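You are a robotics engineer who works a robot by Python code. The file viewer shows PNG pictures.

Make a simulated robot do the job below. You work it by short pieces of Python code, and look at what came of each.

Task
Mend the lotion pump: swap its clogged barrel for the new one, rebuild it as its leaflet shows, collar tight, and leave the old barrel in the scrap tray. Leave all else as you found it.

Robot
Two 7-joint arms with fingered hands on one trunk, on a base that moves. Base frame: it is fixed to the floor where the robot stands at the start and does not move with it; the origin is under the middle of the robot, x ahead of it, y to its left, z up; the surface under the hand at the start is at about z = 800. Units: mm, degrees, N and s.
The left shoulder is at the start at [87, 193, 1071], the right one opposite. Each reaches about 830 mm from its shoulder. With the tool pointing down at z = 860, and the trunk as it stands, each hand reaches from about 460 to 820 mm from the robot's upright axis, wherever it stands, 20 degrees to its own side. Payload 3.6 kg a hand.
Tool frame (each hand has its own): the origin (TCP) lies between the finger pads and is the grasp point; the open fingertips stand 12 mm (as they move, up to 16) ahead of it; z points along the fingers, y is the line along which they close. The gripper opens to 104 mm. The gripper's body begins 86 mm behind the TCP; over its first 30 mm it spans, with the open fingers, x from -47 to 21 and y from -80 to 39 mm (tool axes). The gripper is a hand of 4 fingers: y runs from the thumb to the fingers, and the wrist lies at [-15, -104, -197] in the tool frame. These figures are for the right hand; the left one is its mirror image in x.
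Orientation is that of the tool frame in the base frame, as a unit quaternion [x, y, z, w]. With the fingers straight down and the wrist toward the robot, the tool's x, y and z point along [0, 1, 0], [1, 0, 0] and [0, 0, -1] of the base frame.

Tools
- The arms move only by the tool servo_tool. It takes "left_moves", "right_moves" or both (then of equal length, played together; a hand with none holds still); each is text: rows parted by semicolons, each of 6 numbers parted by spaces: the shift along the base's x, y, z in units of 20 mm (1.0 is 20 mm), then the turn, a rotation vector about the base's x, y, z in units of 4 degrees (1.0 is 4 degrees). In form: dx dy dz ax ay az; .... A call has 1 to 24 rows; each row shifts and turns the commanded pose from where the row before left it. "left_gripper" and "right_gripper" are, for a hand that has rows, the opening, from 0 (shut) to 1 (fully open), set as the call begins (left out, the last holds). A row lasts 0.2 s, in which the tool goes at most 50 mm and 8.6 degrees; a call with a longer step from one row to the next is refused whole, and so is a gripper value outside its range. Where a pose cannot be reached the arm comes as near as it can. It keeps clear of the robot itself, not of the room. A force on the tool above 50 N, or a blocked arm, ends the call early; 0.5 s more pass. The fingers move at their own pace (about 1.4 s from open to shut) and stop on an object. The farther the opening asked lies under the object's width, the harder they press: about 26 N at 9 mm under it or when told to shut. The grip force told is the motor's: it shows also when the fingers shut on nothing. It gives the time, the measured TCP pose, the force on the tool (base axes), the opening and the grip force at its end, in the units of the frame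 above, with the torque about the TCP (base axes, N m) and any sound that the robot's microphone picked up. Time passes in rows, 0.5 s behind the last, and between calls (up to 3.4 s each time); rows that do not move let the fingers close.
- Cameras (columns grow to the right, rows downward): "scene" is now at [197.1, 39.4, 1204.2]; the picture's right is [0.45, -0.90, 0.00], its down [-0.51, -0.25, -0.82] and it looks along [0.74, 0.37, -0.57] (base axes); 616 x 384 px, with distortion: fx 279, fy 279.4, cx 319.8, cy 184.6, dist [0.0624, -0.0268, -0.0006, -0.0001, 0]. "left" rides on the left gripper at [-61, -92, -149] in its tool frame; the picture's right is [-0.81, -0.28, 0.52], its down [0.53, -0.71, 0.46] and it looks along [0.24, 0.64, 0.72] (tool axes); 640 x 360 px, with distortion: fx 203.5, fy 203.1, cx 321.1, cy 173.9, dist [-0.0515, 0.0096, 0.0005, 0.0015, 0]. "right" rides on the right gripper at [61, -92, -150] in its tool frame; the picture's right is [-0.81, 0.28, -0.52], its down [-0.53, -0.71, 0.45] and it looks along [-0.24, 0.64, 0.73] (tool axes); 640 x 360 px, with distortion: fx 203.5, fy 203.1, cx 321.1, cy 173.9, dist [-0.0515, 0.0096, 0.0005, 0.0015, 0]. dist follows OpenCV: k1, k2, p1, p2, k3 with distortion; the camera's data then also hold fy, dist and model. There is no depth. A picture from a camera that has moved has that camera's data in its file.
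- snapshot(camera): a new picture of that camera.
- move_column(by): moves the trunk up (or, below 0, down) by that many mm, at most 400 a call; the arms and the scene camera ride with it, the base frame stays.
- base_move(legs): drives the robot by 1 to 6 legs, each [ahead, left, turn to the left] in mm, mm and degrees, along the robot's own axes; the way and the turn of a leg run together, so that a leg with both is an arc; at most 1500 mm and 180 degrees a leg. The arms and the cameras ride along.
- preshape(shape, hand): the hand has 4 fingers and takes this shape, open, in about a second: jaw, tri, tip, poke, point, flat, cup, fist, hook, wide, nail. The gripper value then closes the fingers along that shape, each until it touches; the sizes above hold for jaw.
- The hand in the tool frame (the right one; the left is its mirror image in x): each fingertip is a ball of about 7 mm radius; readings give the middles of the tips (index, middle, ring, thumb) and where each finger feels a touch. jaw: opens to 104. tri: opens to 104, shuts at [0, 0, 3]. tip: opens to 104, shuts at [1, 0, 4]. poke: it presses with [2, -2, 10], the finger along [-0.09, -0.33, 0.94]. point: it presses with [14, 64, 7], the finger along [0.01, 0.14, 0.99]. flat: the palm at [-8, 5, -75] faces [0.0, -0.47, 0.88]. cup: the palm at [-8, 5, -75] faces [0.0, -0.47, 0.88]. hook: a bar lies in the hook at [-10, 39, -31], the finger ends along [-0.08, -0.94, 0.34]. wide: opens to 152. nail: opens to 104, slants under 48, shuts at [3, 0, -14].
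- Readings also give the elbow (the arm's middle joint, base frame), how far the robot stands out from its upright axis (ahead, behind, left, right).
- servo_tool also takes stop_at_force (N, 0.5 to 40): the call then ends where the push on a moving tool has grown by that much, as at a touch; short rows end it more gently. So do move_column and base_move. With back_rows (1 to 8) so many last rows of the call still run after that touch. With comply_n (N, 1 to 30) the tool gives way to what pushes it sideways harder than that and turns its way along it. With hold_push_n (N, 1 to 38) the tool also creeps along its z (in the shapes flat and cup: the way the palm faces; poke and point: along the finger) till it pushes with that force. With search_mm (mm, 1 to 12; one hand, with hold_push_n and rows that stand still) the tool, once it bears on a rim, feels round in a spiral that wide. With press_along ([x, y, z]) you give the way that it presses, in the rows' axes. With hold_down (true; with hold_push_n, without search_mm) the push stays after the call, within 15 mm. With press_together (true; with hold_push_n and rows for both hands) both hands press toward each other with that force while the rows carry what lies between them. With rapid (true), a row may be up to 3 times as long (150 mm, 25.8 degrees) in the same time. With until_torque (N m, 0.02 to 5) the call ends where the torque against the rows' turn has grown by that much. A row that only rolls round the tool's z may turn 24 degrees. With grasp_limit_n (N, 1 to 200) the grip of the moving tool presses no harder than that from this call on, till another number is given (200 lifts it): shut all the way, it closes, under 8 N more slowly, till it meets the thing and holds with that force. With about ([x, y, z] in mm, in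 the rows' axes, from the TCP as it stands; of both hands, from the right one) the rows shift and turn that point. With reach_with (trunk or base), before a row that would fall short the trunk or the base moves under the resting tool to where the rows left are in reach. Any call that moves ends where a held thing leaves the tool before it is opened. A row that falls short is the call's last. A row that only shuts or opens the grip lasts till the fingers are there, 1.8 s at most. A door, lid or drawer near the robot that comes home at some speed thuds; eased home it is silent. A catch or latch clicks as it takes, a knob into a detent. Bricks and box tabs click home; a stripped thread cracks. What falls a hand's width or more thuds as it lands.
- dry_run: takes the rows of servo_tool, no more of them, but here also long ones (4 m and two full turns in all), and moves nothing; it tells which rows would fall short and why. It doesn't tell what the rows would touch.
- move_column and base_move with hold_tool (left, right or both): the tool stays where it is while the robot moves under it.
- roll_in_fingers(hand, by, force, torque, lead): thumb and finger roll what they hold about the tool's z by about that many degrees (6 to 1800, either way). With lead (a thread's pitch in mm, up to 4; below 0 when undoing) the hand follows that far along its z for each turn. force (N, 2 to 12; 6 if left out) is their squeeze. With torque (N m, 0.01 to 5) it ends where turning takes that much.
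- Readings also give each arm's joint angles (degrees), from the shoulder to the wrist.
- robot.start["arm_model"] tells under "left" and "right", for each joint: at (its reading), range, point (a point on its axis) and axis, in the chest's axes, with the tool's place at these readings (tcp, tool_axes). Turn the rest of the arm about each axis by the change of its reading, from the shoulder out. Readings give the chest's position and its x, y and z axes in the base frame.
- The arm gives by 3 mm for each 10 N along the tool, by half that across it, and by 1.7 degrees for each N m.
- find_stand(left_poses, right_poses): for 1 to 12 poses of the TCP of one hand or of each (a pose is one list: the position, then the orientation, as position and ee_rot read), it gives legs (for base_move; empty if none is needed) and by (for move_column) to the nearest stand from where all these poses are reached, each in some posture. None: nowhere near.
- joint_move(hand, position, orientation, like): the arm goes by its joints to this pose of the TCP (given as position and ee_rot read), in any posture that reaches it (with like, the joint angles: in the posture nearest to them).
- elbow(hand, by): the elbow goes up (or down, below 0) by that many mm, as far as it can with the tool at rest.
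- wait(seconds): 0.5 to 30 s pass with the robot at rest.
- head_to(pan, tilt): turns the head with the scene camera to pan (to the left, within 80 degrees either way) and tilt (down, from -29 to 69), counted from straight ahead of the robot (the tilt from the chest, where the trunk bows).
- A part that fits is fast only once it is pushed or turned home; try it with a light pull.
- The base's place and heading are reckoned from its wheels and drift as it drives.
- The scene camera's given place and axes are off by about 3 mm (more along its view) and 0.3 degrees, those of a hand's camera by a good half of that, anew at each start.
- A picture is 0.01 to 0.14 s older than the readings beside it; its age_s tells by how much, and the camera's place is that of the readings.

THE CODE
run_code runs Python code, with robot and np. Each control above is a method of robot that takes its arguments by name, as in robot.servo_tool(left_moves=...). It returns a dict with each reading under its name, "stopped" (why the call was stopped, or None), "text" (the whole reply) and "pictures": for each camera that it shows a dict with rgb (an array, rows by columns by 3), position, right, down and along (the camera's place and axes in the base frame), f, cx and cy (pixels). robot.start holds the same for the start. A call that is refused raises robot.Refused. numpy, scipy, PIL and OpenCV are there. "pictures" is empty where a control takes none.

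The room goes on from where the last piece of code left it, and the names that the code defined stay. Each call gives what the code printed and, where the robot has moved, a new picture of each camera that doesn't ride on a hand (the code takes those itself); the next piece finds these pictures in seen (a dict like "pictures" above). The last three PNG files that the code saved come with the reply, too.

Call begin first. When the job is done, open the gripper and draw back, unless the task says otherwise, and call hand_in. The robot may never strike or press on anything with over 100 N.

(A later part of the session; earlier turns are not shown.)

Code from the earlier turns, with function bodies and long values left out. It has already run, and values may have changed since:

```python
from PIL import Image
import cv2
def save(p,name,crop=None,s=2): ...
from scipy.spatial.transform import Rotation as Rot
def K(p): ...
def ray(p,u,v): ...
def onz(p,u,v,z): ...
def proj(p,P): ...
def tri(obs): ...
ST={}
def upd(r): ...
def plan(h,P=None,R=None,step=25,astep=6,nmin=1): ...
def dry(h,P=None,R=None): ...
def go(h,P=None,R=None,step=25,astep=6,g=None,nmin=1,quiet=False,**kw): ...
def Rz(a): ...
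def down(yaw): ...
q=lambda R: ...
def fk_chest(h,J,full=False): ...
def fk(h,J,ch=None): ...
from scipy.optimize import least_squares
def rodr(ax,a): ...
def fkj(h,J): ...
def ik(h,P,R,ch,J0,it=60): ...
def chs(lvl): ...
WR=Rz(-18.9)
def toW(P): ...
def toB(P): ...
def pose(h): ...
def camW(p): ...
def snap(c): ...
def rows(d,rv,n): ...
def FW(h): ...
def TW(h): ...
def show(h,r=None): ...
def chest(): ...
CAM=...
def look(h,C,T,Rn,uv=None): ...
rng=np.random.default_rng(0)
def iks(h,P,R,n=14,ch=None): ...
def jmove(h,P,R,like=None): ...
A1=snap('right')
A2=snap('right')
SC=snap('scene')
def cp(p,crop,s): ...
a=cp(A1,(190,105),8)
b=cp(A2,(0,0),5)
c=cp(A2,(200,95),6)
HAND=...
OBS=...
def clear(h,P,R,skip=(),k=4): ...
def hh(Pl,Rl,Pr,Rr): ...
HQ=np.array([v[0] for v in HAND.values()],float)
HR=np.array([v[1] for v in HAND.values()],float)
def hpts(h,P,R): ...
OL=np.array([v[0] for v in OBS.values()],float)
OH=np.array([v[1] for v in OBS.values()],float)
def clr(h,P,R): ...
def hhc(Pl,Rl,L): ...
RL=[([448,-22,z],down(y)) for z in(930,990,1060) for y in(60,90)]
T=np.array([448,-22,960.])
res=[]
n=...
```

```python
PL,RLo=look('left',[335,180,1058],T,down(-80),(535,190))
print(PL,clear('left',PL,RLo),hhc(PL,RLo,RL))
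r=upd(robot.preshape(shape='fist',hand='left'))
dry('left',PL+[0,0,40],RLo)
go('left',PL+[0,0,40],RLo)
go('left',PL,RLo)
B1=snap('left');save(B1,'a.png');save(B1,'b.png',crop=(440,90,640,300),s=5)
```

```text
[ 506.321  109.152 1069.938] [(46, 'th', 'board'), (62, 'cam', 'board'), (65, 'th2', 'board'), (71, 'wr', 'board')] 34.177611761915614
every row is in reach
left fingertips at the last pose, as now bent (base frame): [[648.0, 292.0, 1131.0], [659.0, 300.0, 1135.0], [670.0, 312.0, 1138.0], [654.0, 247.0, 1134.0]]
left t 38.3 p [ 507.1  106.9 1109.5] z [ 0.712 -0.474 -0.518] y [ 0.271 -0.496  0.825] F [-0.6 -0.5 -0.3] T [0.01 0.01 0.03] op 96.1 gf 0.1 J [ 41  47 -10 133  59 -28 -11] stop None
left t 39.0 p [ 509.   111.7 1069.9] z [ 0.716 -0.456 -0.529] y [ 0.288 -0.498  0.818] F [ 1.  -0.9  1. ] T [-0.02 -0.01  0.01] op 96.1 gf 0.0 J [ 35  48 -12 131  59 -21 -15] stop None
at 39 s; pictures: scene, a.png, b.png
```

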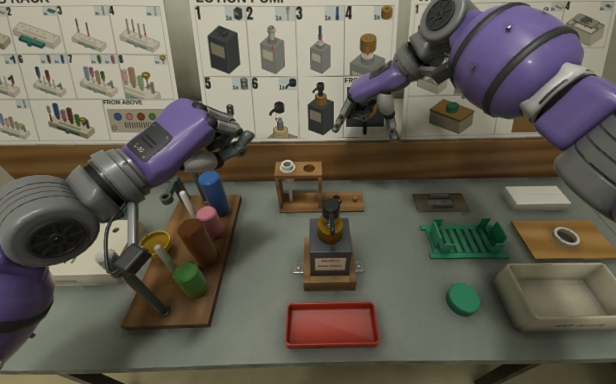

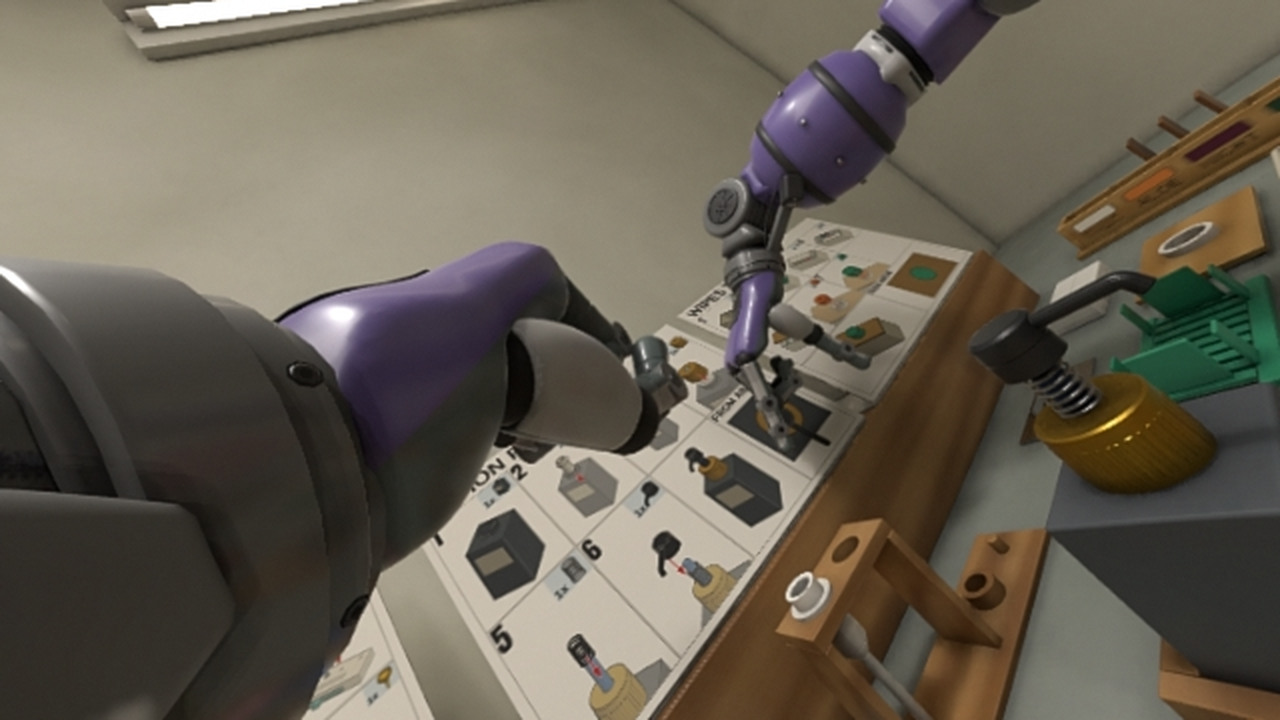

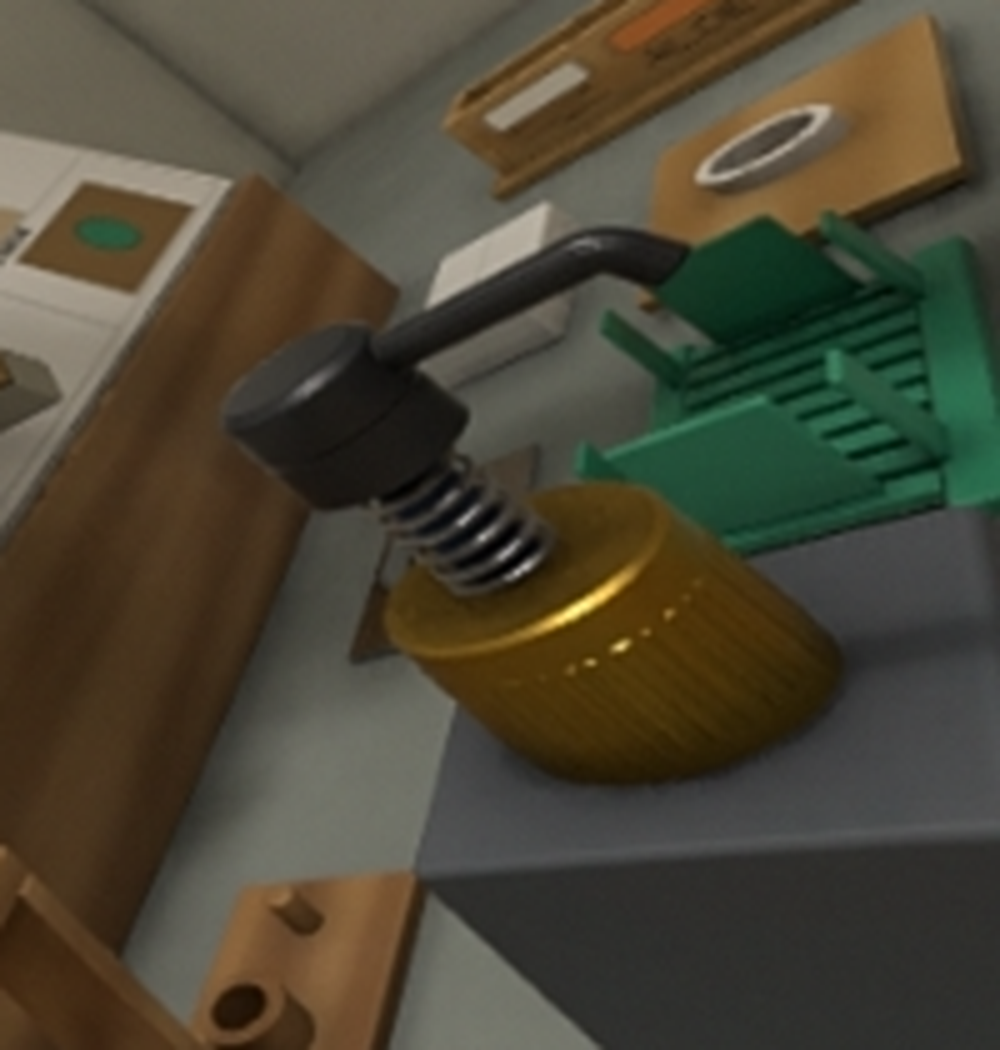

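```python
from PIL import ImageDraw
class V:
    def __init__(s,p,T,half=45,size=640):
        s.p=p;s.o=np.array(p['position'],float);T=np.array(T,float);a=T-s.o;s.d=np.linalg.norm(a);a/=s.d
        r=np.cross(a,[0,0,1]);r/=np.linalg.norm(r);dn=np.cross(a,r);s.A=np.array([r,dn,a]);s.size=size;s.f=size/2/half*s.d;s.T=T
        X,Y=np.meshgrid(np.arange(size)-size/2,np.arange(size)-size/2)
        D=np.stack([X/s.f,Y/s.f,np.ones_like(X)],-1).reshape(-1,3)@s.A
        C=D@np.array([p['right'],p['down'],p['along']]).T;x=C[:,0]/C[:,2];y=C[:,1]/C[:,2];k1,k2,p1,p2,k3=p['dist'];r2=x*x+y*y;k=1+k1*r2+k2*r2*r2
        u=(x*k+2*p1*x*y+p2*(r2+2*x*x))*p['f']+p['cx'];v=(y*k+p1*(r2+2*y*y)+2*p2*x*y)*p['fy']+p['cy']
        s.raw=cv2.remap(p['rgb'].astype(np.uint8),u.reshape(size,size).astype(np.float32),v.reshape(size,size).astype(np.float32),cv2.INTER_CUBIC)
        s.im=(255*(s.raw/255.)**0.75).astype(np.uint8)
    def px(s,P):
        C=(np.atleast_2d(P)-s.o)@s.A.T;return C[:,:2]/C[:,2:]*s.f+s.size/2
    def ray(s,X,Y):
        d=np.array([(X-s.size/2)/s.f,(Y-s.size/2)/s.f,1])@s.A;return s.o,d/np.linalg.norm(d)
    def onz(s,X,Y,z):
        o,d=s.ray(X,Y);return o+d*(z-o[2])/d[2]
    def obs(s,X,Y):
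        o,d=s.ray(X,Y);u,v=proj(s.p,o+d*200)[0];return s.p,u,v
    def circ(s,c,r,col=(0,255,0),R=None):
        a=np.linspace(0,2*np.pi,49)[:-1];Q=np.stack([r*np.cos(a),r*np.sin(a),0*a],1)
        if R is not None:Q=R.apply(Q)
        for x,y in s.px(np.array(c)+Q):cv2.circle(s.im,(int(round(x)),int(round(y))),1,col,-1)
        return s
    def dot(s,P,col=(255,0,0)):
        for x,y in s.px(np.array(P,float)):cv2.drawMarker(s.im,(int(round(x)),int(round(y))),col,cv2.MARKER_CROSS,9,1)
        return s
def sheet(vs,name,cols=None):
    cols=cols or len(vs);ims=[v.im for v in vs]
    while len(ims)%cols:ims.append(ims[0]*0)
    Image.fromarray(np.vstack([np.hstack(ims[i:i+cols]) for i in range(0,len(ims),cols)])).save(name)
vs=[V(p,[448,-22.5,960],50) for p in(A1,A2,B1,SC)]
for v in vs:
    v.circ([448,-22.5,994],13.5).circ([448,-22.5,972],13.5).circ([448,-22.5,948],22).circ([448,-22.5,917],22).dot([448,-22.5,996])
sheet(vs,'a.png',2)
vs=[V(p,[620,62,915],35) for p in(A2,B1,SC)]
sheet(vs,'b.png')
vs2=[V(p,[622,-65,815],45) for p in(A2,B1,SC)]
sheet(vs2,'c.png')
```

```text
at 39 s; pictures: a.png, b.png, c.png
```

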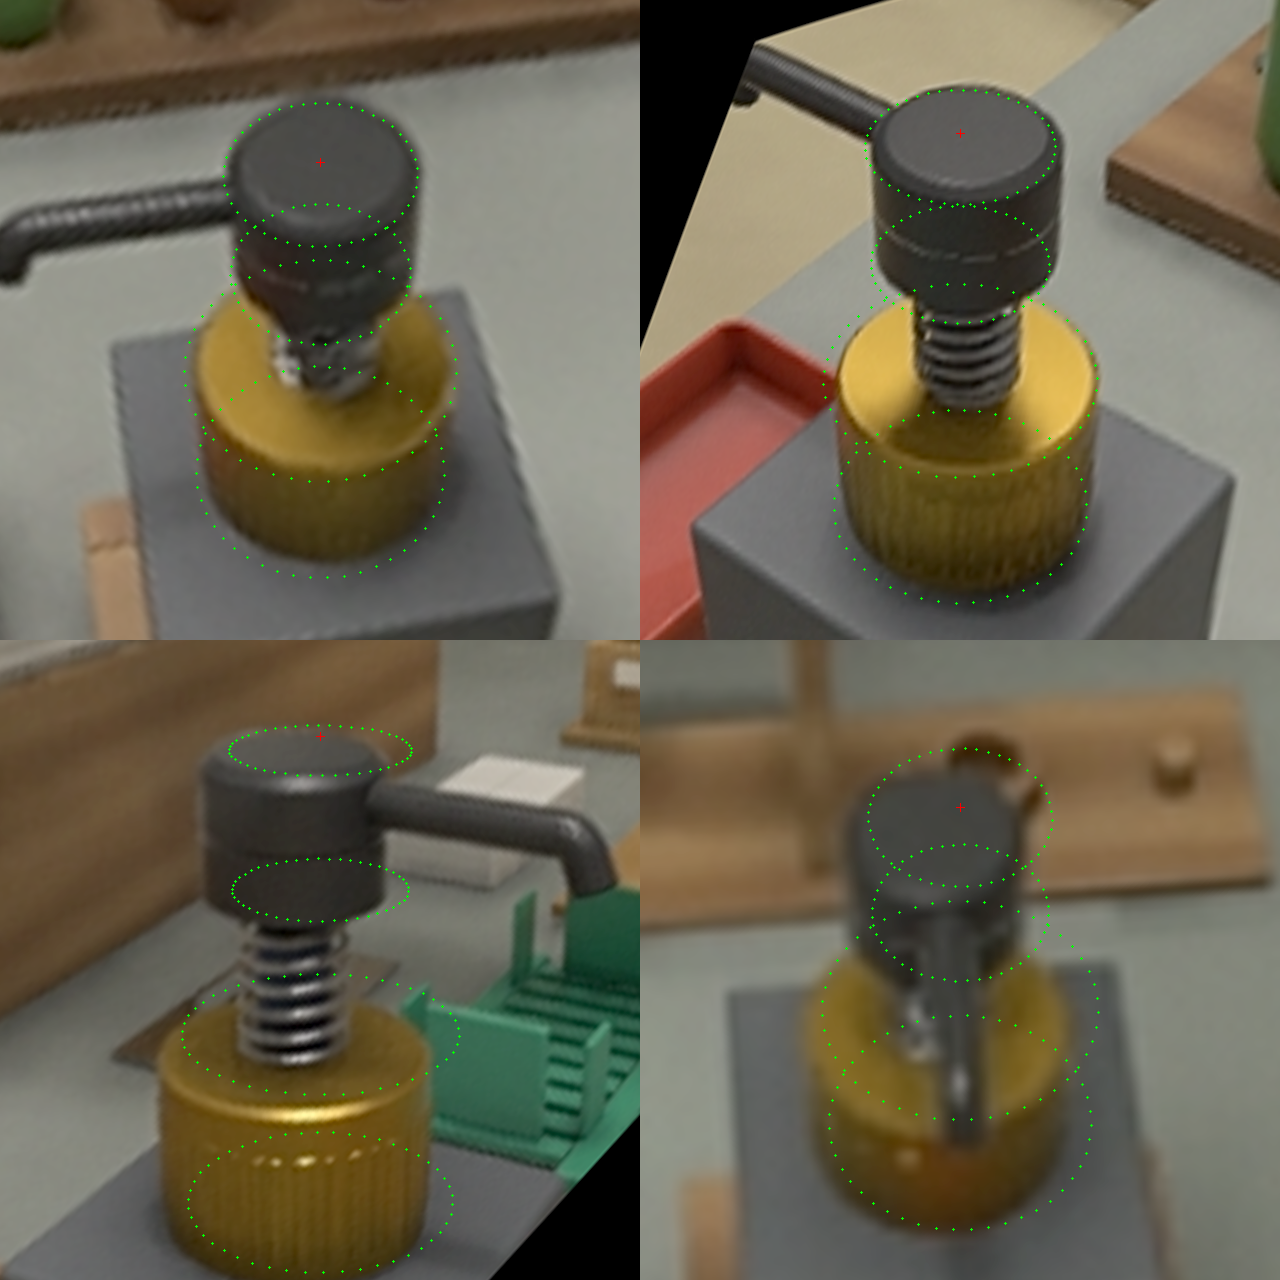

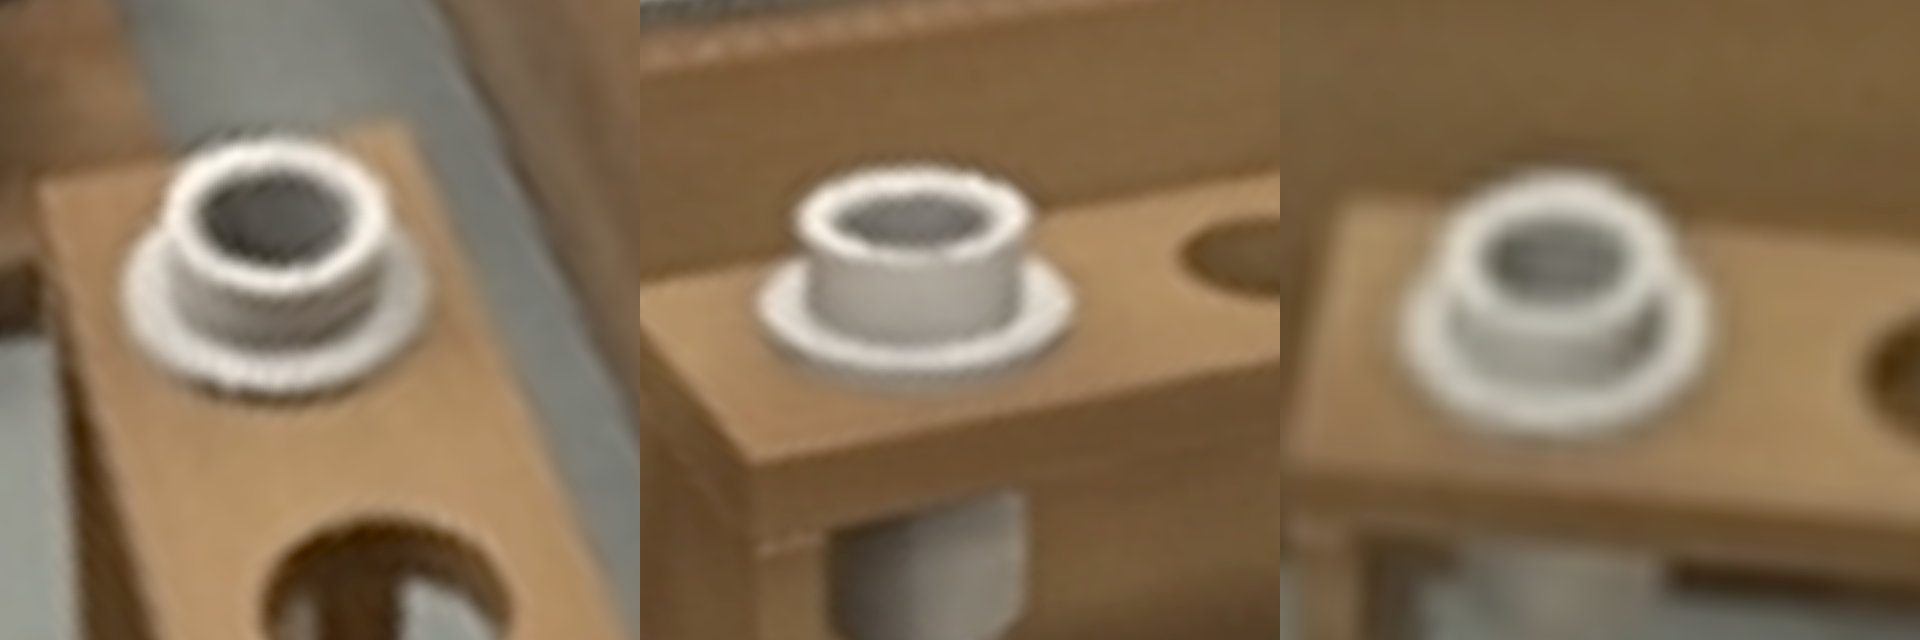

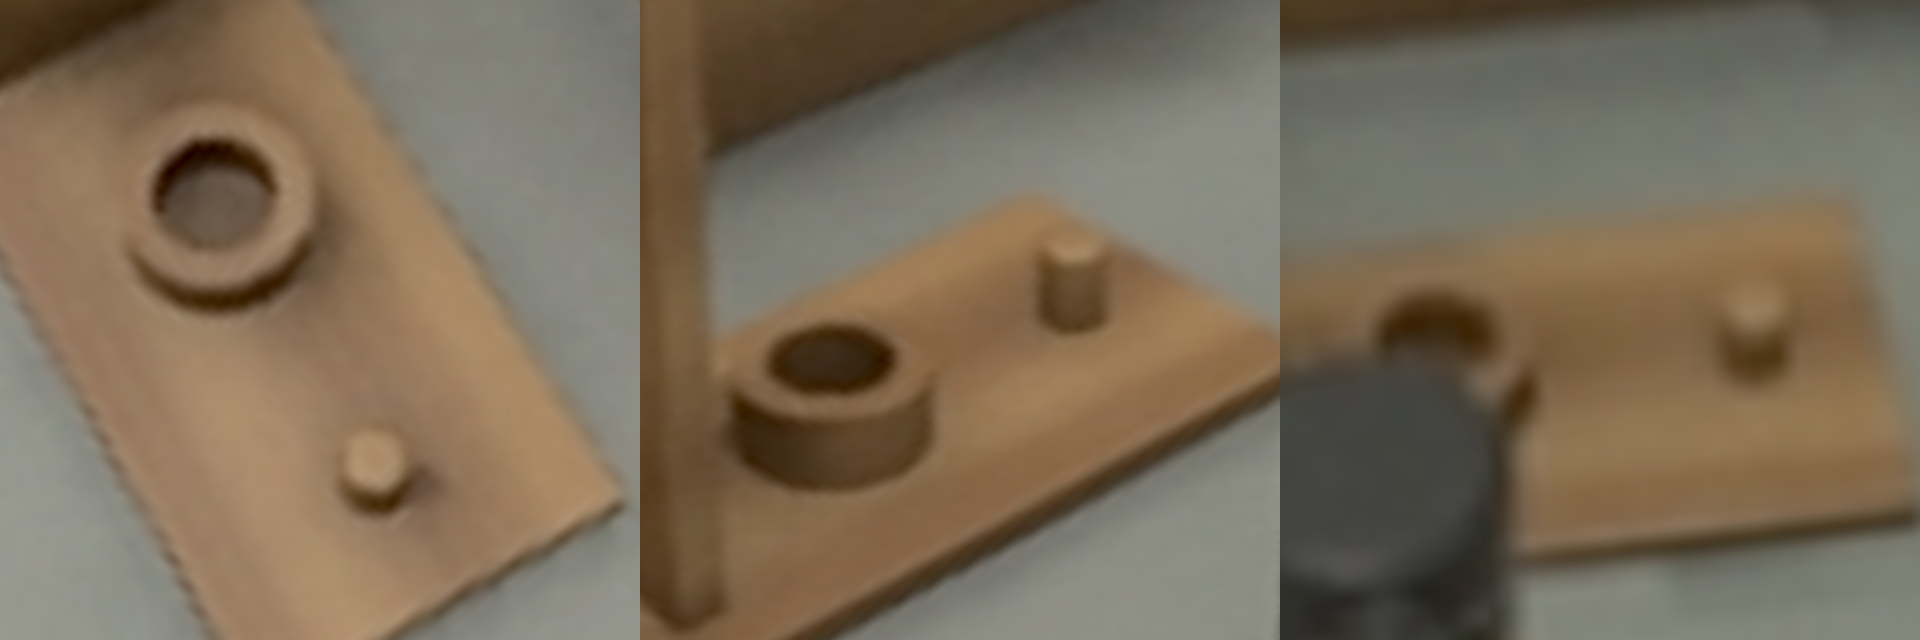

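```python
def snapT(h):
    p=snap(h);p['P'],p['R']=pose(h);return p
go('right',[620,-90,1050],down(75))
CV=[]
for P,R in [([490,-50,1040],down(75)),([470,-10,1040],down(115)),([480,-70,1030],down(20)),([470,-80,1035],down(-15)),([490,-50,1040],Rot.from_euler('y',-25,degrees=True)*down(50)),([490,-60,1030],Rot.from_euler('x',25,degrees=True)*down(70))]:
    P=np.array(P,float);J,e,m=ik('right',P,R,chest(),ST['right_joint angles'])
    c1=clr('right',P,R);c2=hhc(*pose('left'),[(P,R)]);print(round(e),round(m),round(c1),round(c2))
    if e<1 and c1>20 and c2>25:
        go('right',P,R);upd(robot.wait(seconds=0.5));CV.append(snapT('right'))
vs=[V(p,[448,-22,940],65,560) for p in CV];sheet(vs,'a.png',3)
```

```text
right t 40.1 p [ 617.5  -87.9 1049. ] z [-0.002 -0.    -1.   ] y [ 0.26   0.966 -0.001] F [-0.3 -0.1  0.2] T [-0.02 -0.01  0.02] op 104.1 gf 0.0 J [110  27 -64  63  99 -80 -42] stop None
0 40 42 55
right t 41.9 p [ 491.8  -51.  1038.4] z [ 0.002 -0.002 -1.   ] y [ 0.26   0.966 -0.001] F [ 0.4 -0.4 -0.6] T [ 0.03  0.01 -0.01] op 104.1 gf 0.2 J [106  41 -66 104  95 -72 -15] stop None
0 29 41 27
right t 44.1 p [ 468.4   -9.5 1039.4] z [ 0.001 -0.002 -1.   ] y [-0.422  0.906 -0.002] F [-0.5 -0.1 -0.1] T [-0.01  0.02  0.01] op 104.1 gf 0.1 J [106  27 -65  88 110 -88 -53] stop None
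0 19 45 112
right t 48.2 p [ 481.6  -70.  1031.2] z [ 0.003  0.007 -1.   ] y [0.939 0.345 0.006] F [-0.3  0.9  0.5] T [0.04 0.   0.02] op 104.1 gf 0.0 J [107  44 -71 124  60 -84  57] stop None
0 19 31 98
right t 50.3 p [ 468.6  -80.9 1035.1] z [ 0.  0. -1.] y [ 0.965 -0.264  0.   ] F [ 0.4 -0.3 -0.6] T [ 0.   -0.01  0.03] op 104.1 gf 0.0 J [ 115   36  -79  126   58 -106   97] stop None
0 12 47 68
right t 53.5 p [ 490.   -51.7 1039.2] z [ 0.422 -0.007 -0.907] y [0.584 0.767 0.266] F [ 0.2  0.2 -0.6] T [ 0.02  0.02 -0.01] op 104.1 gf 0.0 J [116  52 -88 133  44 -57  38] stop None
0 37 56 86
right t 55.9 p [ 490.1  -58.6 1031.4] z [-0.     0.428 -0.904] y [0.34  0.85  0.402] F [-0.3  0.1 -0.5] T [-0.    0.03 -0.03] op 104.1 gf 0.0 J [106  56 -82 106 123 -40 -36] stop None
at 56 s; pictures: scene, a.png
```

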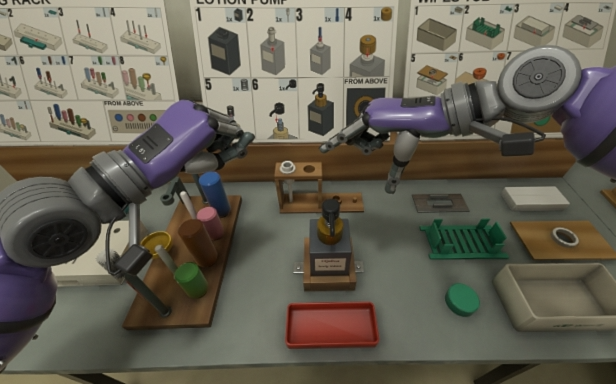

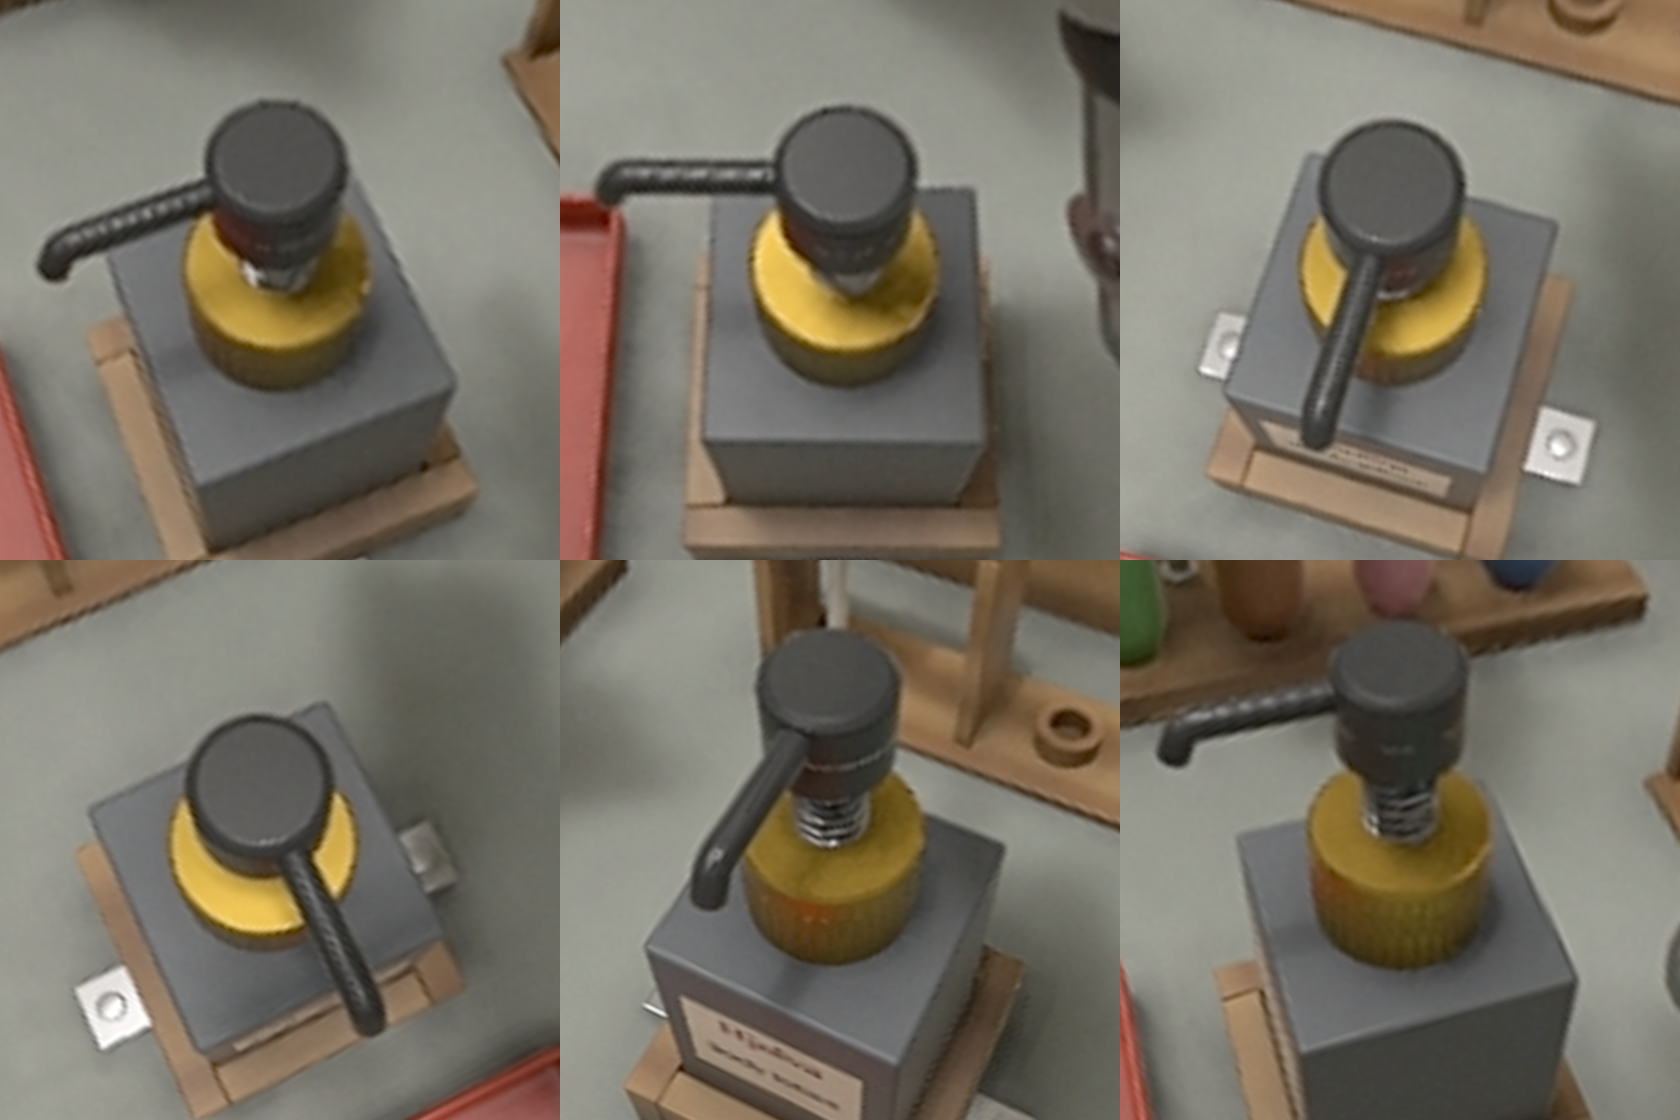

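```python
pk={'head':[(276,161),(846,165),(1392,181),(259,781),(829,679),(1400,669)],
'col':[(276,271),(844,268),(1393,272),(262,850),(833,829),(1400,830)],
'FR':[(190,487),(704,439),(1483,472),(430,946),(891,1062),(1298,1052)],
'BR':[(456,386),(982,441),(1558,220),(325,703),(1004,847),(1577,978)],
'FL':[(107,252),None,(1224,392),(203,1054),(646,947),(1238,835)],
'BL':[None,(976,189),(1310,154),(89,808),None,None],
'scr':[None,None,(1560,444),(431,862),None,None],
'ring':[None,None,None,None,(1068,722),None]}
O=[]
for n,l in pk.items():
    for i,xy in enumerate(l):
        if xy: O.append((n,i,vs[i].obs(xy[0]%560,xy[1]%560)))
def tool_from_cam(p,h):
    o,A=CAM[h];M=np.array([p['right'],p['down'],p['along']]);R=Rot.from_matrix(M.T@A);return np.array(p['position'])-R.apply(o),R
for p in CV:
    P,R=tool_from_cam(p,'right');print((P-p['P']).round(2),(R*p['R'].inv()).as_rotvec(degrees=True).round(2))
ext=[('head',a(661,250)),('head',b(444,197)),('col',a(556,440)),('col',b(530,455)),('FR',a(240,645)),('FR',b(216,625)),('BR',a(660,762)),('BR',b(688,765)),('BL',a(727,437)),('BL',b(848,537)),('scr',a(296,1027)),('scr',b(535,1032)),('ring',c(305,702))]
OB=[(n,o) for n,i,o in O]+ext
names=list(pk)
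def corr(p,x):
    M=np.array([p['right'],p['down'],p['along']]);p=dict(p)
    p['position']=np.array(p['position'])+x[:3]@M
    M2=Rot.from_rotvec(x[3:6],degrees=True).as_matrix()@M
    p['right'],p['down'],p['along']=M2;return p
X0=np.array([tri([o for m,o in OB if m==n])[0] for n in names])
def res(x):
    X=x[6:].reshape(-1,3)
    return np.r_[np.concatenate([(proj(corr(o[0],x),X[names.index(n)])[0]-o[1:])/0.4 for n,o in OB]),x[:3]/2,x[3:6]/0.2]
x0=np.r_[np.zeros(6),X0.ravel()]
print('before',np.sqrt(np.mean(res(x0)[:-6]**2))*0.4);print(X0.round(1))
s=least_squares(res,x0,loss='soft_l1');print('after',np.sqrt(np.mean(s.fun[:-6]**2))*0.4,s.x[:6]);print(dict(zip(names,s.x[6:].reshape(-1,3).round(1).tolist())))
print(np.sqrt(np.diag(np.linalg.inv(s.jac.T@s.jac)))[:9])
print([(n,(r*0.4).round(1).tolist()) for (n,o),r in zip(OB,s.fun[:-6].reshape(-1,2))])
```

```text
[-1.36  0.3  -0.04] [-0.1   0.03 -0.16]
[-2.43 -1.69  1.67] [ 0.02 -0.08 -0.13]
[ 0.11 -0.57  2.28] [-0.32  0.09 -0.09]
[0.47 0.61 1.61] [ 0.02  0.27 -0.01]
[-0.65  0.79  1.1 ] [-0.14 -0.04 -0.18]
[-0.82 -0.7   1.23] [-0.17  0.04 -0.15]
before 1.264725308370176
[[448.2 -19.8 992.7]
 [447.8 -19.9 943.3]
 [414.5 -52.3 910.7]
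 [483.  -52.9 913.1]
 [413.8  14.3 912.1]
 [482.2  15.1 914.3]
 [448.3 -79.8 808. ]
 [617.4 -41.1 818.9]]
after 0.8634360646879424 [ 0.41  -0.332  2.936  0.042  0.036 -0.08 ]
{'head': [449.0, -19.5, 993.4], 'col': [448.6, -20.1, 945.4], 'FR': [415.9, -52.4, 913.7], 'BR': [483.8, -51.9, 913.5], 'FL': [415.1, 13.9, 915.0], 'BL': [483.1, 15.1, 914.8], 'scr': [450.4, -78.9, 809.4], 'ring': [617.8, -41.1, 820.0]}
[0.762 0.752 0.552 0.135 0.157 0.102 0.325 0.354 0.632]
[('head', [0.5, -0.2]), ('head', [-0.8, 0.7]), ('head', [-2.2, 0.7]), ('head', [0.3, 1.0]), ('head', [0.2, 0.1]), ('head', [0.3, -1.7]), ('col', [0.6, -0.3]), ('col', [-0.3, 0.1]), ('col', [-0.8, 0.1]), ('col', [2.5, -0.2]), ('col', [-0.0, 0.2]), ('col', [0.0, -1.3]), ('FR', [1.7, 0.6]), ('FR', [0.0, 0.3]), ('FR', [-1.8, 0.4]), ('FR', [4.0, -0.7]), ('FR', [-1.1, 1.5]), ('FR', [0.3, -0.2]), ('BR', [0.6, -0.1]), ('BR', [0.2, 1.0]), ('BR', [-2.1, 0.1]), ('BR', [0.0, -0.1]), ('BR', [-0.1, -0.0]), ('BR', [0.2, -0.1]), ('FL', [0.7, -0.4]), ('FL', [-1.9, 0.2]), ('FL', [0.4, -0.9]), ('FL', [-0.5, 0.4]), ('FL', [0.2, -0.3]), ('BL', [-0.1, 0.5]), ('BL', [-1.0, -0.5]), ('BL', [0.3, -0.0]), ('scr', [-0.1, 0.4]), ('scr', [-0.5, -1.9]), ('ring', [-0.1, 1.1]), ('head', [-0.3, -0.3]), ('head', [0.9, -0.0]), ('col', [-0.7, -0.5]), ('col', [0.1, 0.3]), ('FR', [-1.2, -1.1]), ('FR', [0.3, -0.8]), ('BR', [-0.1, -0.2]), ('BR', [-0.4, 0.2]), ('BL', [-0.2, -0.1]), ('BL', [-0.0, -0.0]), ('scr', [0.3, 0.1]), ('scr', [-0.2, 0.0]), ('ring', [0.2, -0.4])]
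at 56 s; pictures: none, as the robot has not moved
```

```python
print([p['P'].round(1) for p in CV])
CMD={};HIST={'left':[],'right':[]}
def reset(h):
    CMD[h]=pose(h);HIST[h]=[(np.zeros(3),np.zeros(3))]
def note(h):
    P,R=pose(h);HIST[h].append((P-CMD[h][0],(R*CMD[h][1].inv()).as_rotvec(degrees=True)))
def recenter(h):
    dp=np.mean([x[0] for x in HIST[h]],0);dr=np.mean([x[1] for x in HIST[h]],0)
    CMD[h]=(CMD[h][0]+dp,Rot.from_rotvec(dr,degrees=True)*CMD[h][1]);HIST[h]=[(a_-dp,b_-dr) for a_,b_ in HIST[h]];return dp,dr
def plan(h,P=None,R=None,step=25,astep=6,nmin=1):
    p,R0_=CMD[h]
    d=np.zeros(3) if P is None else np.array(P,float)-p
    rv=np.zeros(3) if R is None else (R*R0_.inv()).as_rotvec(degrees=True)
    n=int(max(nmin,np.ceil(np.linalg.norm(d)/step-1e-6),np.ceil(np.linalg.norm(rv)/astep-1e-6)))
    return d,rv,n
def extra(r):
    keys=tuple(k+':' for k in r.keys())
    ex=[l for l in r['text'].split('\n') if not l.startswith(keys)]
    if ex:print('   TEXT:',' | '.join(ex))
    for k in r:
        if k not in robot.start: print('   ',k,r[k])
def go(h,P=None,R=None,step=25,astep=6,g=None,nmin=1,quiet=False,hold=0,**kw):
    d,rv,n=plan(h,P,R,step,astep,nmin)
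    k=int(np.ceil(n/(24-hold)));m=int(np.ceil(n/k))
    for i in range(k):
        a={h+'_moves':rows(d/k,rv/k,m)+(';0 0 0 0 0 0'*hold if i==k-1 else '')}
        if g is not None:a[h+'_gripper']=g
        r=upd(robot.servo_tool(**a,**kw))
        CMD[h]=(CMD[h][0]+d/k,Rot.from_rotvec(rv/k,degrees=True)*CMD[h][1])
        if r['stopped']:break
    if r['stopped'] or 'hold_push_n' in kw or 'comply_n' in kw: reset(h)
    else: note(h)
    if not quiet: show(h);print('    cmd',CMD[h][0].round(1),'err',HIST[h][-1][0].round(1),HIST[h][-1][1].round(2));extra(r)
    return r
def rel(h,d,**kw): return go(h,CMD[h][0]+np.array(d,float),**kw)
reset('left');reset('right')
go('right',[470,-30,1030],down(90),hold=1)
TS=[]
for d in [[10,0,0],[-10,0,0],[0,10,0],[0,-10,0],[0,0,15],[0,0,-10]]:
    rel('right',d,quiet=True);rel('right',-np.array(d),quiet=True,hold=1)
    p=snapT('right');TS.append(p)
    g0=cv2.cvtColor(TS[0]['rgb'].astype(np.uint8),cv2.COLOR_RGB2GRAY).astype(np.float32)[150:290,190:300];g1=cv2.cvtColor(p['rgb'].astype(np.uint8),cv2.COLOR_RGB2GRAY).astype(np.float32)[150:290,190:300]
    _,W_=cv2.findTransformECC(g0,g1,np.eye(2,3,dtype=np.float32),cv2.MOTION_TRANSLATION)
    print(d,HIST['right'][-1][0].round(1),HIST['right'][-1][1].round(2),p['position'].round(1),W_[:,2],ST['right_joint angles'],ST['chest position'])
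```

```text
[array([ 491.8,  -51. , 1038.5]), array([ 468.3,   -9.7, 1039.5]), array([ 481.4,  -69.5, 1030.9]), array([ 468.7,  -80.5, 1035.7]), array([ 490.1,  -51.8, 1039.2]), array([ 489.9,  -58.4, 1031.1])]
right t 58.1 p [ 468.1  -31.4 1030.5] z [ 0.003 -0.004 -1.   ] y [-0.     1.    -0.004] F [-0.1 -0.7 -0.1] T [ 0.03 -0.01 -0.02] op 104.1 gf 0.1 J [122  40 -89 102 114 -61 -33] stop None
    cmd [ 470.  -30. 1030.] err [-1.9 -1.4  0.5] [-0.21 -0.15  0.01]
    right joints allow a turn about the tool's z of [220.0, -140.0]
[10, 0, 0] [ 0.3 -2.1 -0.6] [-0.19 -0.26  0.01] [ 408.  -123.6 1179.7] [ 0. -0.] [121.3, 40.3, -88.7, 101.8, 113.3, -61.4, -33.0] [211.4, 301.1, 1194.3]
[-10, 0, 0] [ 0.4  0.3 -0.2] [-0.21 -0.15  0.01] [ 409.  -122.5 1179.2] [-0.676  1.307] [121.0, 40.0, -88.3, 101.6, 113.1, -61.7, -32.7] [211.5, 301.2, 1194.3]
[0, 10, 0] [-0.6  0.6 -0.3] [-0.21 -0.15  0.01] [ 408.  -121.5 1180. ] [-0.435  2.088] [120.4, 40.0, -88.2, 101.7, 112.8, -61.5, -32.7] [211.5, 300.9, 1198.1]
[0, -10, 0] [-0.   2.   1.6] [-0.23 -0.04  0.01] [ 408.6 -120.9 1179.9] [-0.054  1.741] [120.1, 39.9, -87.8, 101.5, 112.6, -61.9, -32.6] [211.6, 301.1, 1198.1]
[0, 0, 15] [-0.1 -1.   0.2] [-0.21 -0.15  0.01] [ 409.  -123.8 1180.4] [-0.429  0.826] [120.7, 40.2, -88.4, 101.6, 113.1, -61.5, -33.1] [211.6, 300.5, 1197.8]
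[0, 0, -10] [ 0.5 -0.4 -0.1] [-0.21 -0.15  0.01] [ 407.9 -124.5 1180.1] [0.303 0.411] [120.3, 40.3, -88.0, 101.7, 112.8, -61.7, -32.9] [211.4, 300.8, 1197.8]
at 66 s; pictures: scene
```

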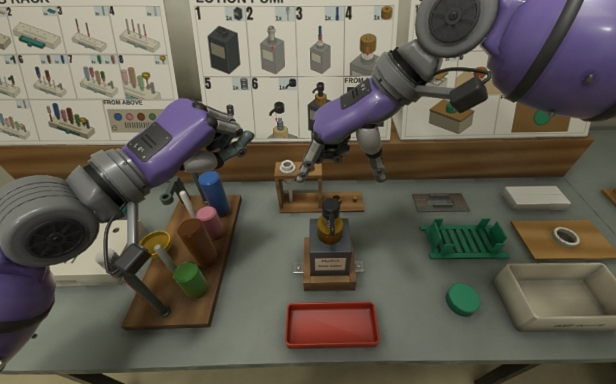

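```python
def shift(p0,p,box=(190,150,300,290)):
    g=[cv2.cvtColor(x['rgb'].astype(np.uint8),cv2.COLOR_RGB2GRAY).astype(np.float32)[box[1]:box[3],box[0]:box[2]] for x in(p0,p)]
    _,W_=cv2.findTransformECC(g[0],g[1],np.eye(2,3,dtype=np.float32),cv2.MOTION_TRANSLATION);return W_[:,2]
for i in range(6):
    upd(robot.wait(seconds=0.7));p=snapT('right')
    print(ST['clock'],p['P'].round(1),p['position'].round(1),shift(TS[0],p),ST['chest position'])
for i in range(6):
    rel('right',[0,0,0],quiet=True);p=snapT('right')
    print(ST['clock'],p['P'].round(1),p['position'].round(1),shift(TS[0],p),ST['chest position'])
for i in range(8):
    rel('right',[0,0,-2 if i<4 else 2],quiet=True);p=snapT('right')
    print(ST['clock'],(p['P']-CMD['right'][0]).round(1),(p['position']-CMD['right'][0]).round(1),shift(TS[0],p),ST['chest position'])
```

```text
66.7 [ 470.5  -30.4 1029.8] [ 408.  -124.5 1180. ] [0.151 0.538] [211.5, 300.7, 1197.8]
67.4 [ 470.5  -30.4 1029.7] [ 408.  -124.5 1180. ] [0.144 0.55 ] [211.5, 300.7, 1197.8]
68.1 [ 470.5  -30.4 1029.7] [ 408.  -124.5 1180. ] [0.151 0.551] [211.5, 300.7, 1197.8]
68.8 [ 470.5  -30.4 1029.8] [ 408.  -124.5 1180. ] [0.127 0.548] [211.5, 300.7, 1197.8]
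69.5 [ 470.5  -30.4 1029.8] [ 408.  -124.5 1180. ] [0.132 0.545] [211.5, 300.7, 1197.8]
70.2 [ 470.5  -30.4 1029.8] [ 408.  -124.5 1180. ] [0.138 0.529] [211.5, 300.7, 1197.8]
70.5 [ 470.5  -30.4 1029.8] [ 408.  -124.5 1180. ] [0.13  0.542] [211.5, 300.7, 1197.8]
70.8 [ 470.5  -30.4 1029.8] [ 408.  -124.5 1180. ] [0.15  0.542] [211.5, 300.7, 1197.8]
71.1 [ 470.5  -30.4 1029.8] [ 408.  -124.5 1180. ] [0.119 0.545] [211.5, 300.7, 1197.8]
71.4 [ 470.5  -30.4 1029.8] [ 408.  -124.5 1180. ] [0.127 0.557] [211.5, 300.7, 1197.8]
71.7 [ 470.5  -30.4 1029.8] [ 408.  -124.5 1180. ] [0.15  0.557] [211.5, 300.7, 1197.8]
72.0 [ 470.5  -30.4 1029.8] [ 408.  -124.5 1180. ] [0.126 0.556] [211.5, 300.7, 1197.8]
72.5 [-0.4 -0.2 -0. ] [-61.6 -92.4 151. ] [0.457 0.339] [211.5, 300.7, 1197.8]
73.0 [-0.4 -2.   0.9] [-61.3 -94.5 150.6] [0.732 0.028] [211.5, 300.7, 1197.8]
73.5 [ 0.7 -1.5  0.3] [-59.4 -93.8 149.7] [ 0.469 -0.729] [211.5, 300.7, 1197.8]
74.0 [ 1.3 -1.5  1.1] [-60.  -93.1 150.6] [ 0.61  -0.996] [211.5, 300.7, 1197.8]
74.5 [ 1.8 -1.3 -0.1] [-61.2 -94.5 150.5] [ 0.761 -0.957] [211.5, 300.7, 1197.8]
75.0 [ 0.3 -0.5 -0.5] [-61.2 -92.1 150.1] [ 0.079 -0.024] [211.5, 300.8, 1197.8]
75.5 [ 0.8 -1.1  1. ] [-61.  -92.4 149.4] [-0.275  0.383] [211.4, 300.8, 1197.8]
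76.0 [ 1.3 -0.4 -0.9] [-60.4 -91.1 148.9] [-0.686  0.689] [211.4, 300.7, 1197.8]
at 76 s; pictures: scene
```

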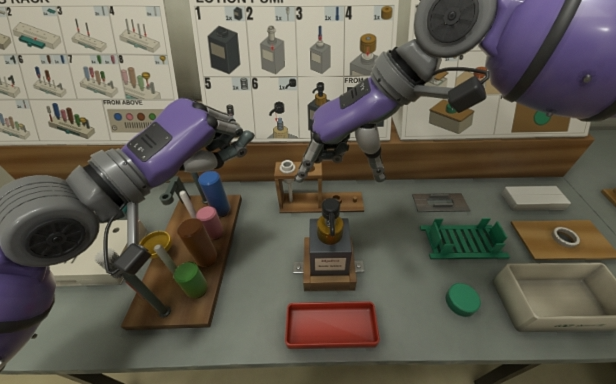

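```python
oo=[p['R'].inv().apply(p['position']-p['P']) for p in CV+TS]
AA=Rot.from_matrix([ (p['R'].inv().apply(np.array([p['right'],p['down'],p['along']]))) for p in CV+TS]).mean().as_matrix()
CAM['right']=(np.mean(oo,0),AA);print(CAM['right'],np.std(oo,0))
XC=np.array([0.4,-0.3,2.8,0.03,0.03,-0.06])
def snapR():
    p=snapT('right');o,A=CAM['right']
    Pc,Rc=CMD['right'];Pm,Rm=p['P'],p['R'];Pg,Rg=tool_from_cam(p,'right')
    if np.linalg.norm(Pc-Pm)>3.5:Pc,Rc=Pm,Rm
    P=(Pc+Pm+Pg)/3;R=Rot.concatenate([Rc,Rm,Rg]).mean()
    p['P'],p['R']=P,R;p['position']=P+R.apply(o);p['right'],p['down'],p['along']=R.apply(A)
    return corr(p,XC)
def tips(h='right'):
    P,R=pose(h);t=np.array(ST[h+'_fingertips']);return t,P+R.apply(t)
AX=np.array([449.,-19.5,0])
Z=lambda z:np.array([0,0,z],float)
r=upd(robot.preshape(shape='tri',hand='right'));print(ST['right_fingertips'])
go('right',AX+Z(1020),down(90),g=0.55,hold=3);print(ST['right_fingertips'])
go('right',AX+Z(987),step=8,stop_at_force=5,hold=1)
def two(T,half=45,name='a.png',size=700,ov=None):
    global pR,pL,vR,vL
    pR=snapR();pL=snap('left');vR=V(pR,T,half,size);vL=V(pL,T,half,size)
    if ov:
        for v in(vR,vL):ov(v)
    sheet([vR,vL],name)
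two(AX+Z(975),ov=lambda v:v.dot(tips()[1]).dot(pose('right')[0],(0,0,255)))
```

```text
(array([  61.248,  -92.845, -149.701]), array([[-0.811,  0.275, -0.517],
       [-0.532, -0.713,  0.456],
       [-0.244,  0.645,  0.724]])) [0.771 0.752 0.753]
[[8.2, 59.0, 2.3], [-8.8, 51.8, 4.7], [-24.7, -7.6, -55.7], [0.8, -60.0, 1.6]]
right t 78.4 p [ 449.8  -19.5 1021. ] z [ 0.003 -0.004 -1.   ] y [-0.     1.    -0.004] F [-0.9 -0.1  0.5] T [-0.01  0.02 -0.01] op 56.4 gf 0.0 J [121  40 -91 107 111 -58 -29] stop None
    cmd [ 449.   -19.5 1020. ] err [0.8 0.  1. ] [-0.21 -0.15  0.01]
    left_mean force [-0.46, 0.18, 0.0]
    right_mean force [-0.26, 0.11, 0.26]
    right joints allow a turn about the tool's z of [210.0, -150.0]
[[8.1, 35.0, 4.6], [-8.5, 35.7, 4.3], [-24.7, -7.6, -55.7], [-0.6, -36.0, 2.5]]
right t 80.0 p [448.9 -20.2 985.9] z [ 0.003 -0.004 -1.   ] y [-0.     1.    -0.004] F [0.3 0.  0.2] T [ 0.01  0.03 -0.02] op 56.4 gf 0.0 J [118  41 -92 107 108 -55 -30] stop None
    cmd [449.  -19.5 987. ] err [-0.1 -0.7 -1.1] [-0.21 -0.15  0.01]
    right joints allow a turn about the tool's z of [210.0, -160.0]
at 80 s; pictures: scene, a.png
```

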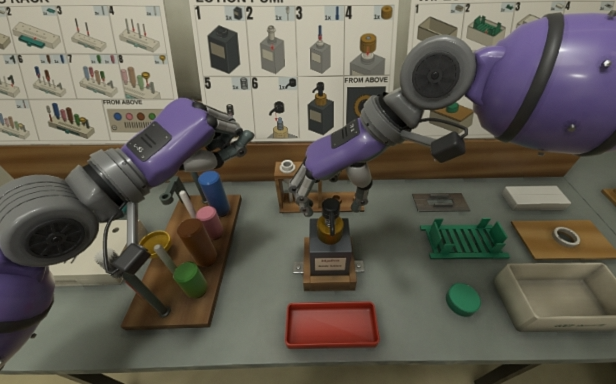

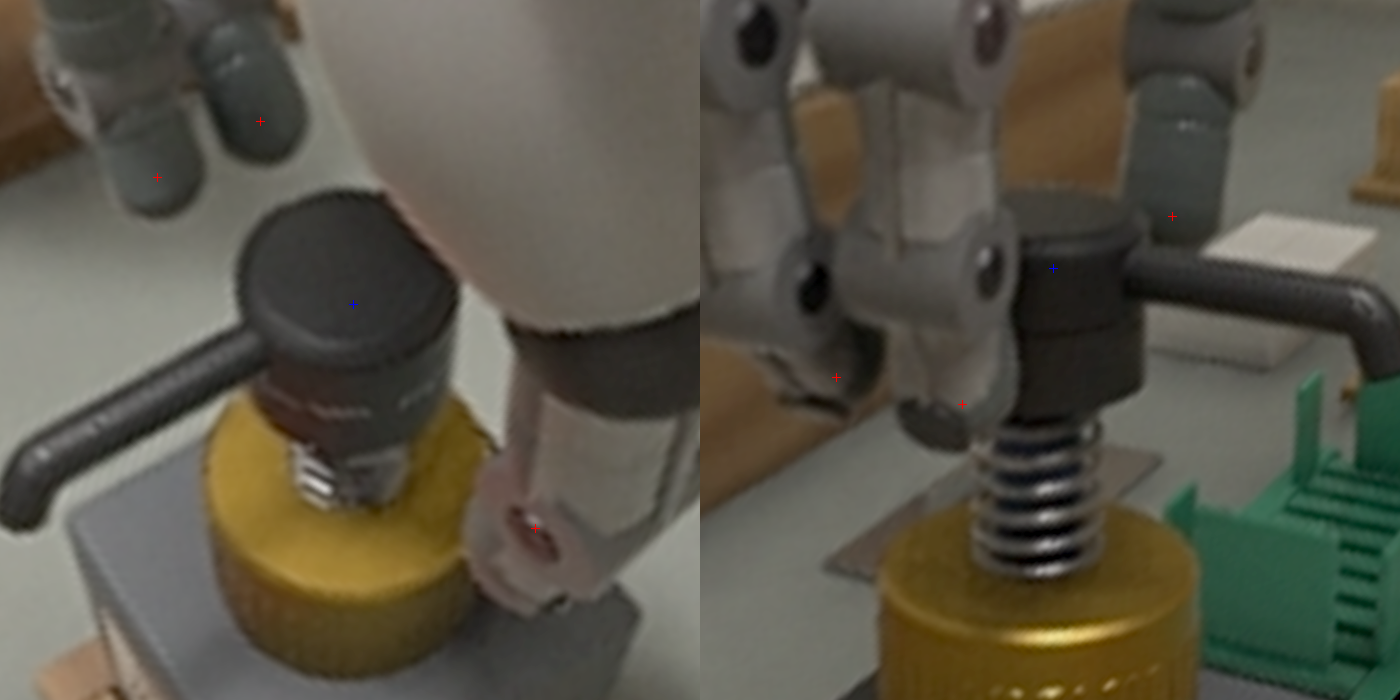

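```python
def grip(g,lim=None,h='right',n=3):
    a={h+'_moves':';'.join(['0 0 0 0 0 0']*n),h+'_gripper':g}
    if lim is not None:a['grasp_limit_n']=lim
    r=upd(robot.servo_tool(**a));show(h);print('   tips',ST[h+'_fingertips'])
    for k in r:
        if k not in robot.start and k.startswith(h) and 'allow' not in k: print('   ',k,r[k])
    if r['stopped']:print(r['text'])
    return r
def MF(h='right',t=0.8):
    r=upd(robot.wait(seconds=t));f=r.get(h+'_mean force',r[h+'_force']);return WR.inv().apply(f).round(2)
def extra(r):
    keys=tuple(k+':' for k in r.keys())
    ex=[l for l in r['text'].split('\n') if not l.startswith(keys)]
    if ex:print('   TEXT:',' | '.join(ex))
    for k in r:
        if k not in robot.start and 'allow' not in k and not k.startswith('left'): print('   ',k,r[k])
grip(0,6,n=8);print(MF())
grip(0,22,n=5);print(MF())
two(AX+Z(975),ov=lambda v:v.dot(tips()[1]).dot(pose('right')[0],(0,0,255)))
```

```text
right t 83.2 p [448.9 -20.1 986. ] z [ 0.002 -0.002 -1.   ] y [-0.     1.    -0.002] F [ 0.2  0.5 -0.3] T [0.05 0.02 0.  ] op 21.2 gf 5.9 J [118  41 -92 107 108 -55 -30] stop None
   tips [[9.2, 15.7, 4.3], [-8.8, 16.2, 3.7], [-24.7, -5.4, -64.8], [0.4, -19.7, 2.9]]
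    right_mean force [0.04, 0.35, 0.23]
    right_touch [[7.0, 11.2, 5.1], [-7.2, 11.8, 5.4], None, [-1.5, -15.1, 2.8]]
[-0.12  0.69  0.1 ]
right t 85.1 p [448.9 -20.  986.2] z [ 0.002 -0.002 -1.   ] y [-0.     1.    -0.002] F [-0.   0.3  1.1] T [ 0.02 -0.    0.02] op 18.6 gf 21.9 J [118  41 -92 107 108 -55 -30] stop None
   tips [[9.0, 14.9, 4.4], [-8.8, 16.2, 3.7], [-24.8, -4.0, -66.1], [0.9, -18.3, 2.7]]
    right_mean force [0.1, 0.83, 0.16]
    right_touch [[7.2, 12.5, 4.9], [-6.7, 12.5, 4.6], None, [-0.2, -13.6, 3.0]]
[0.   0.65 0.33]
at 86 s; pictures: scene, a.png
```

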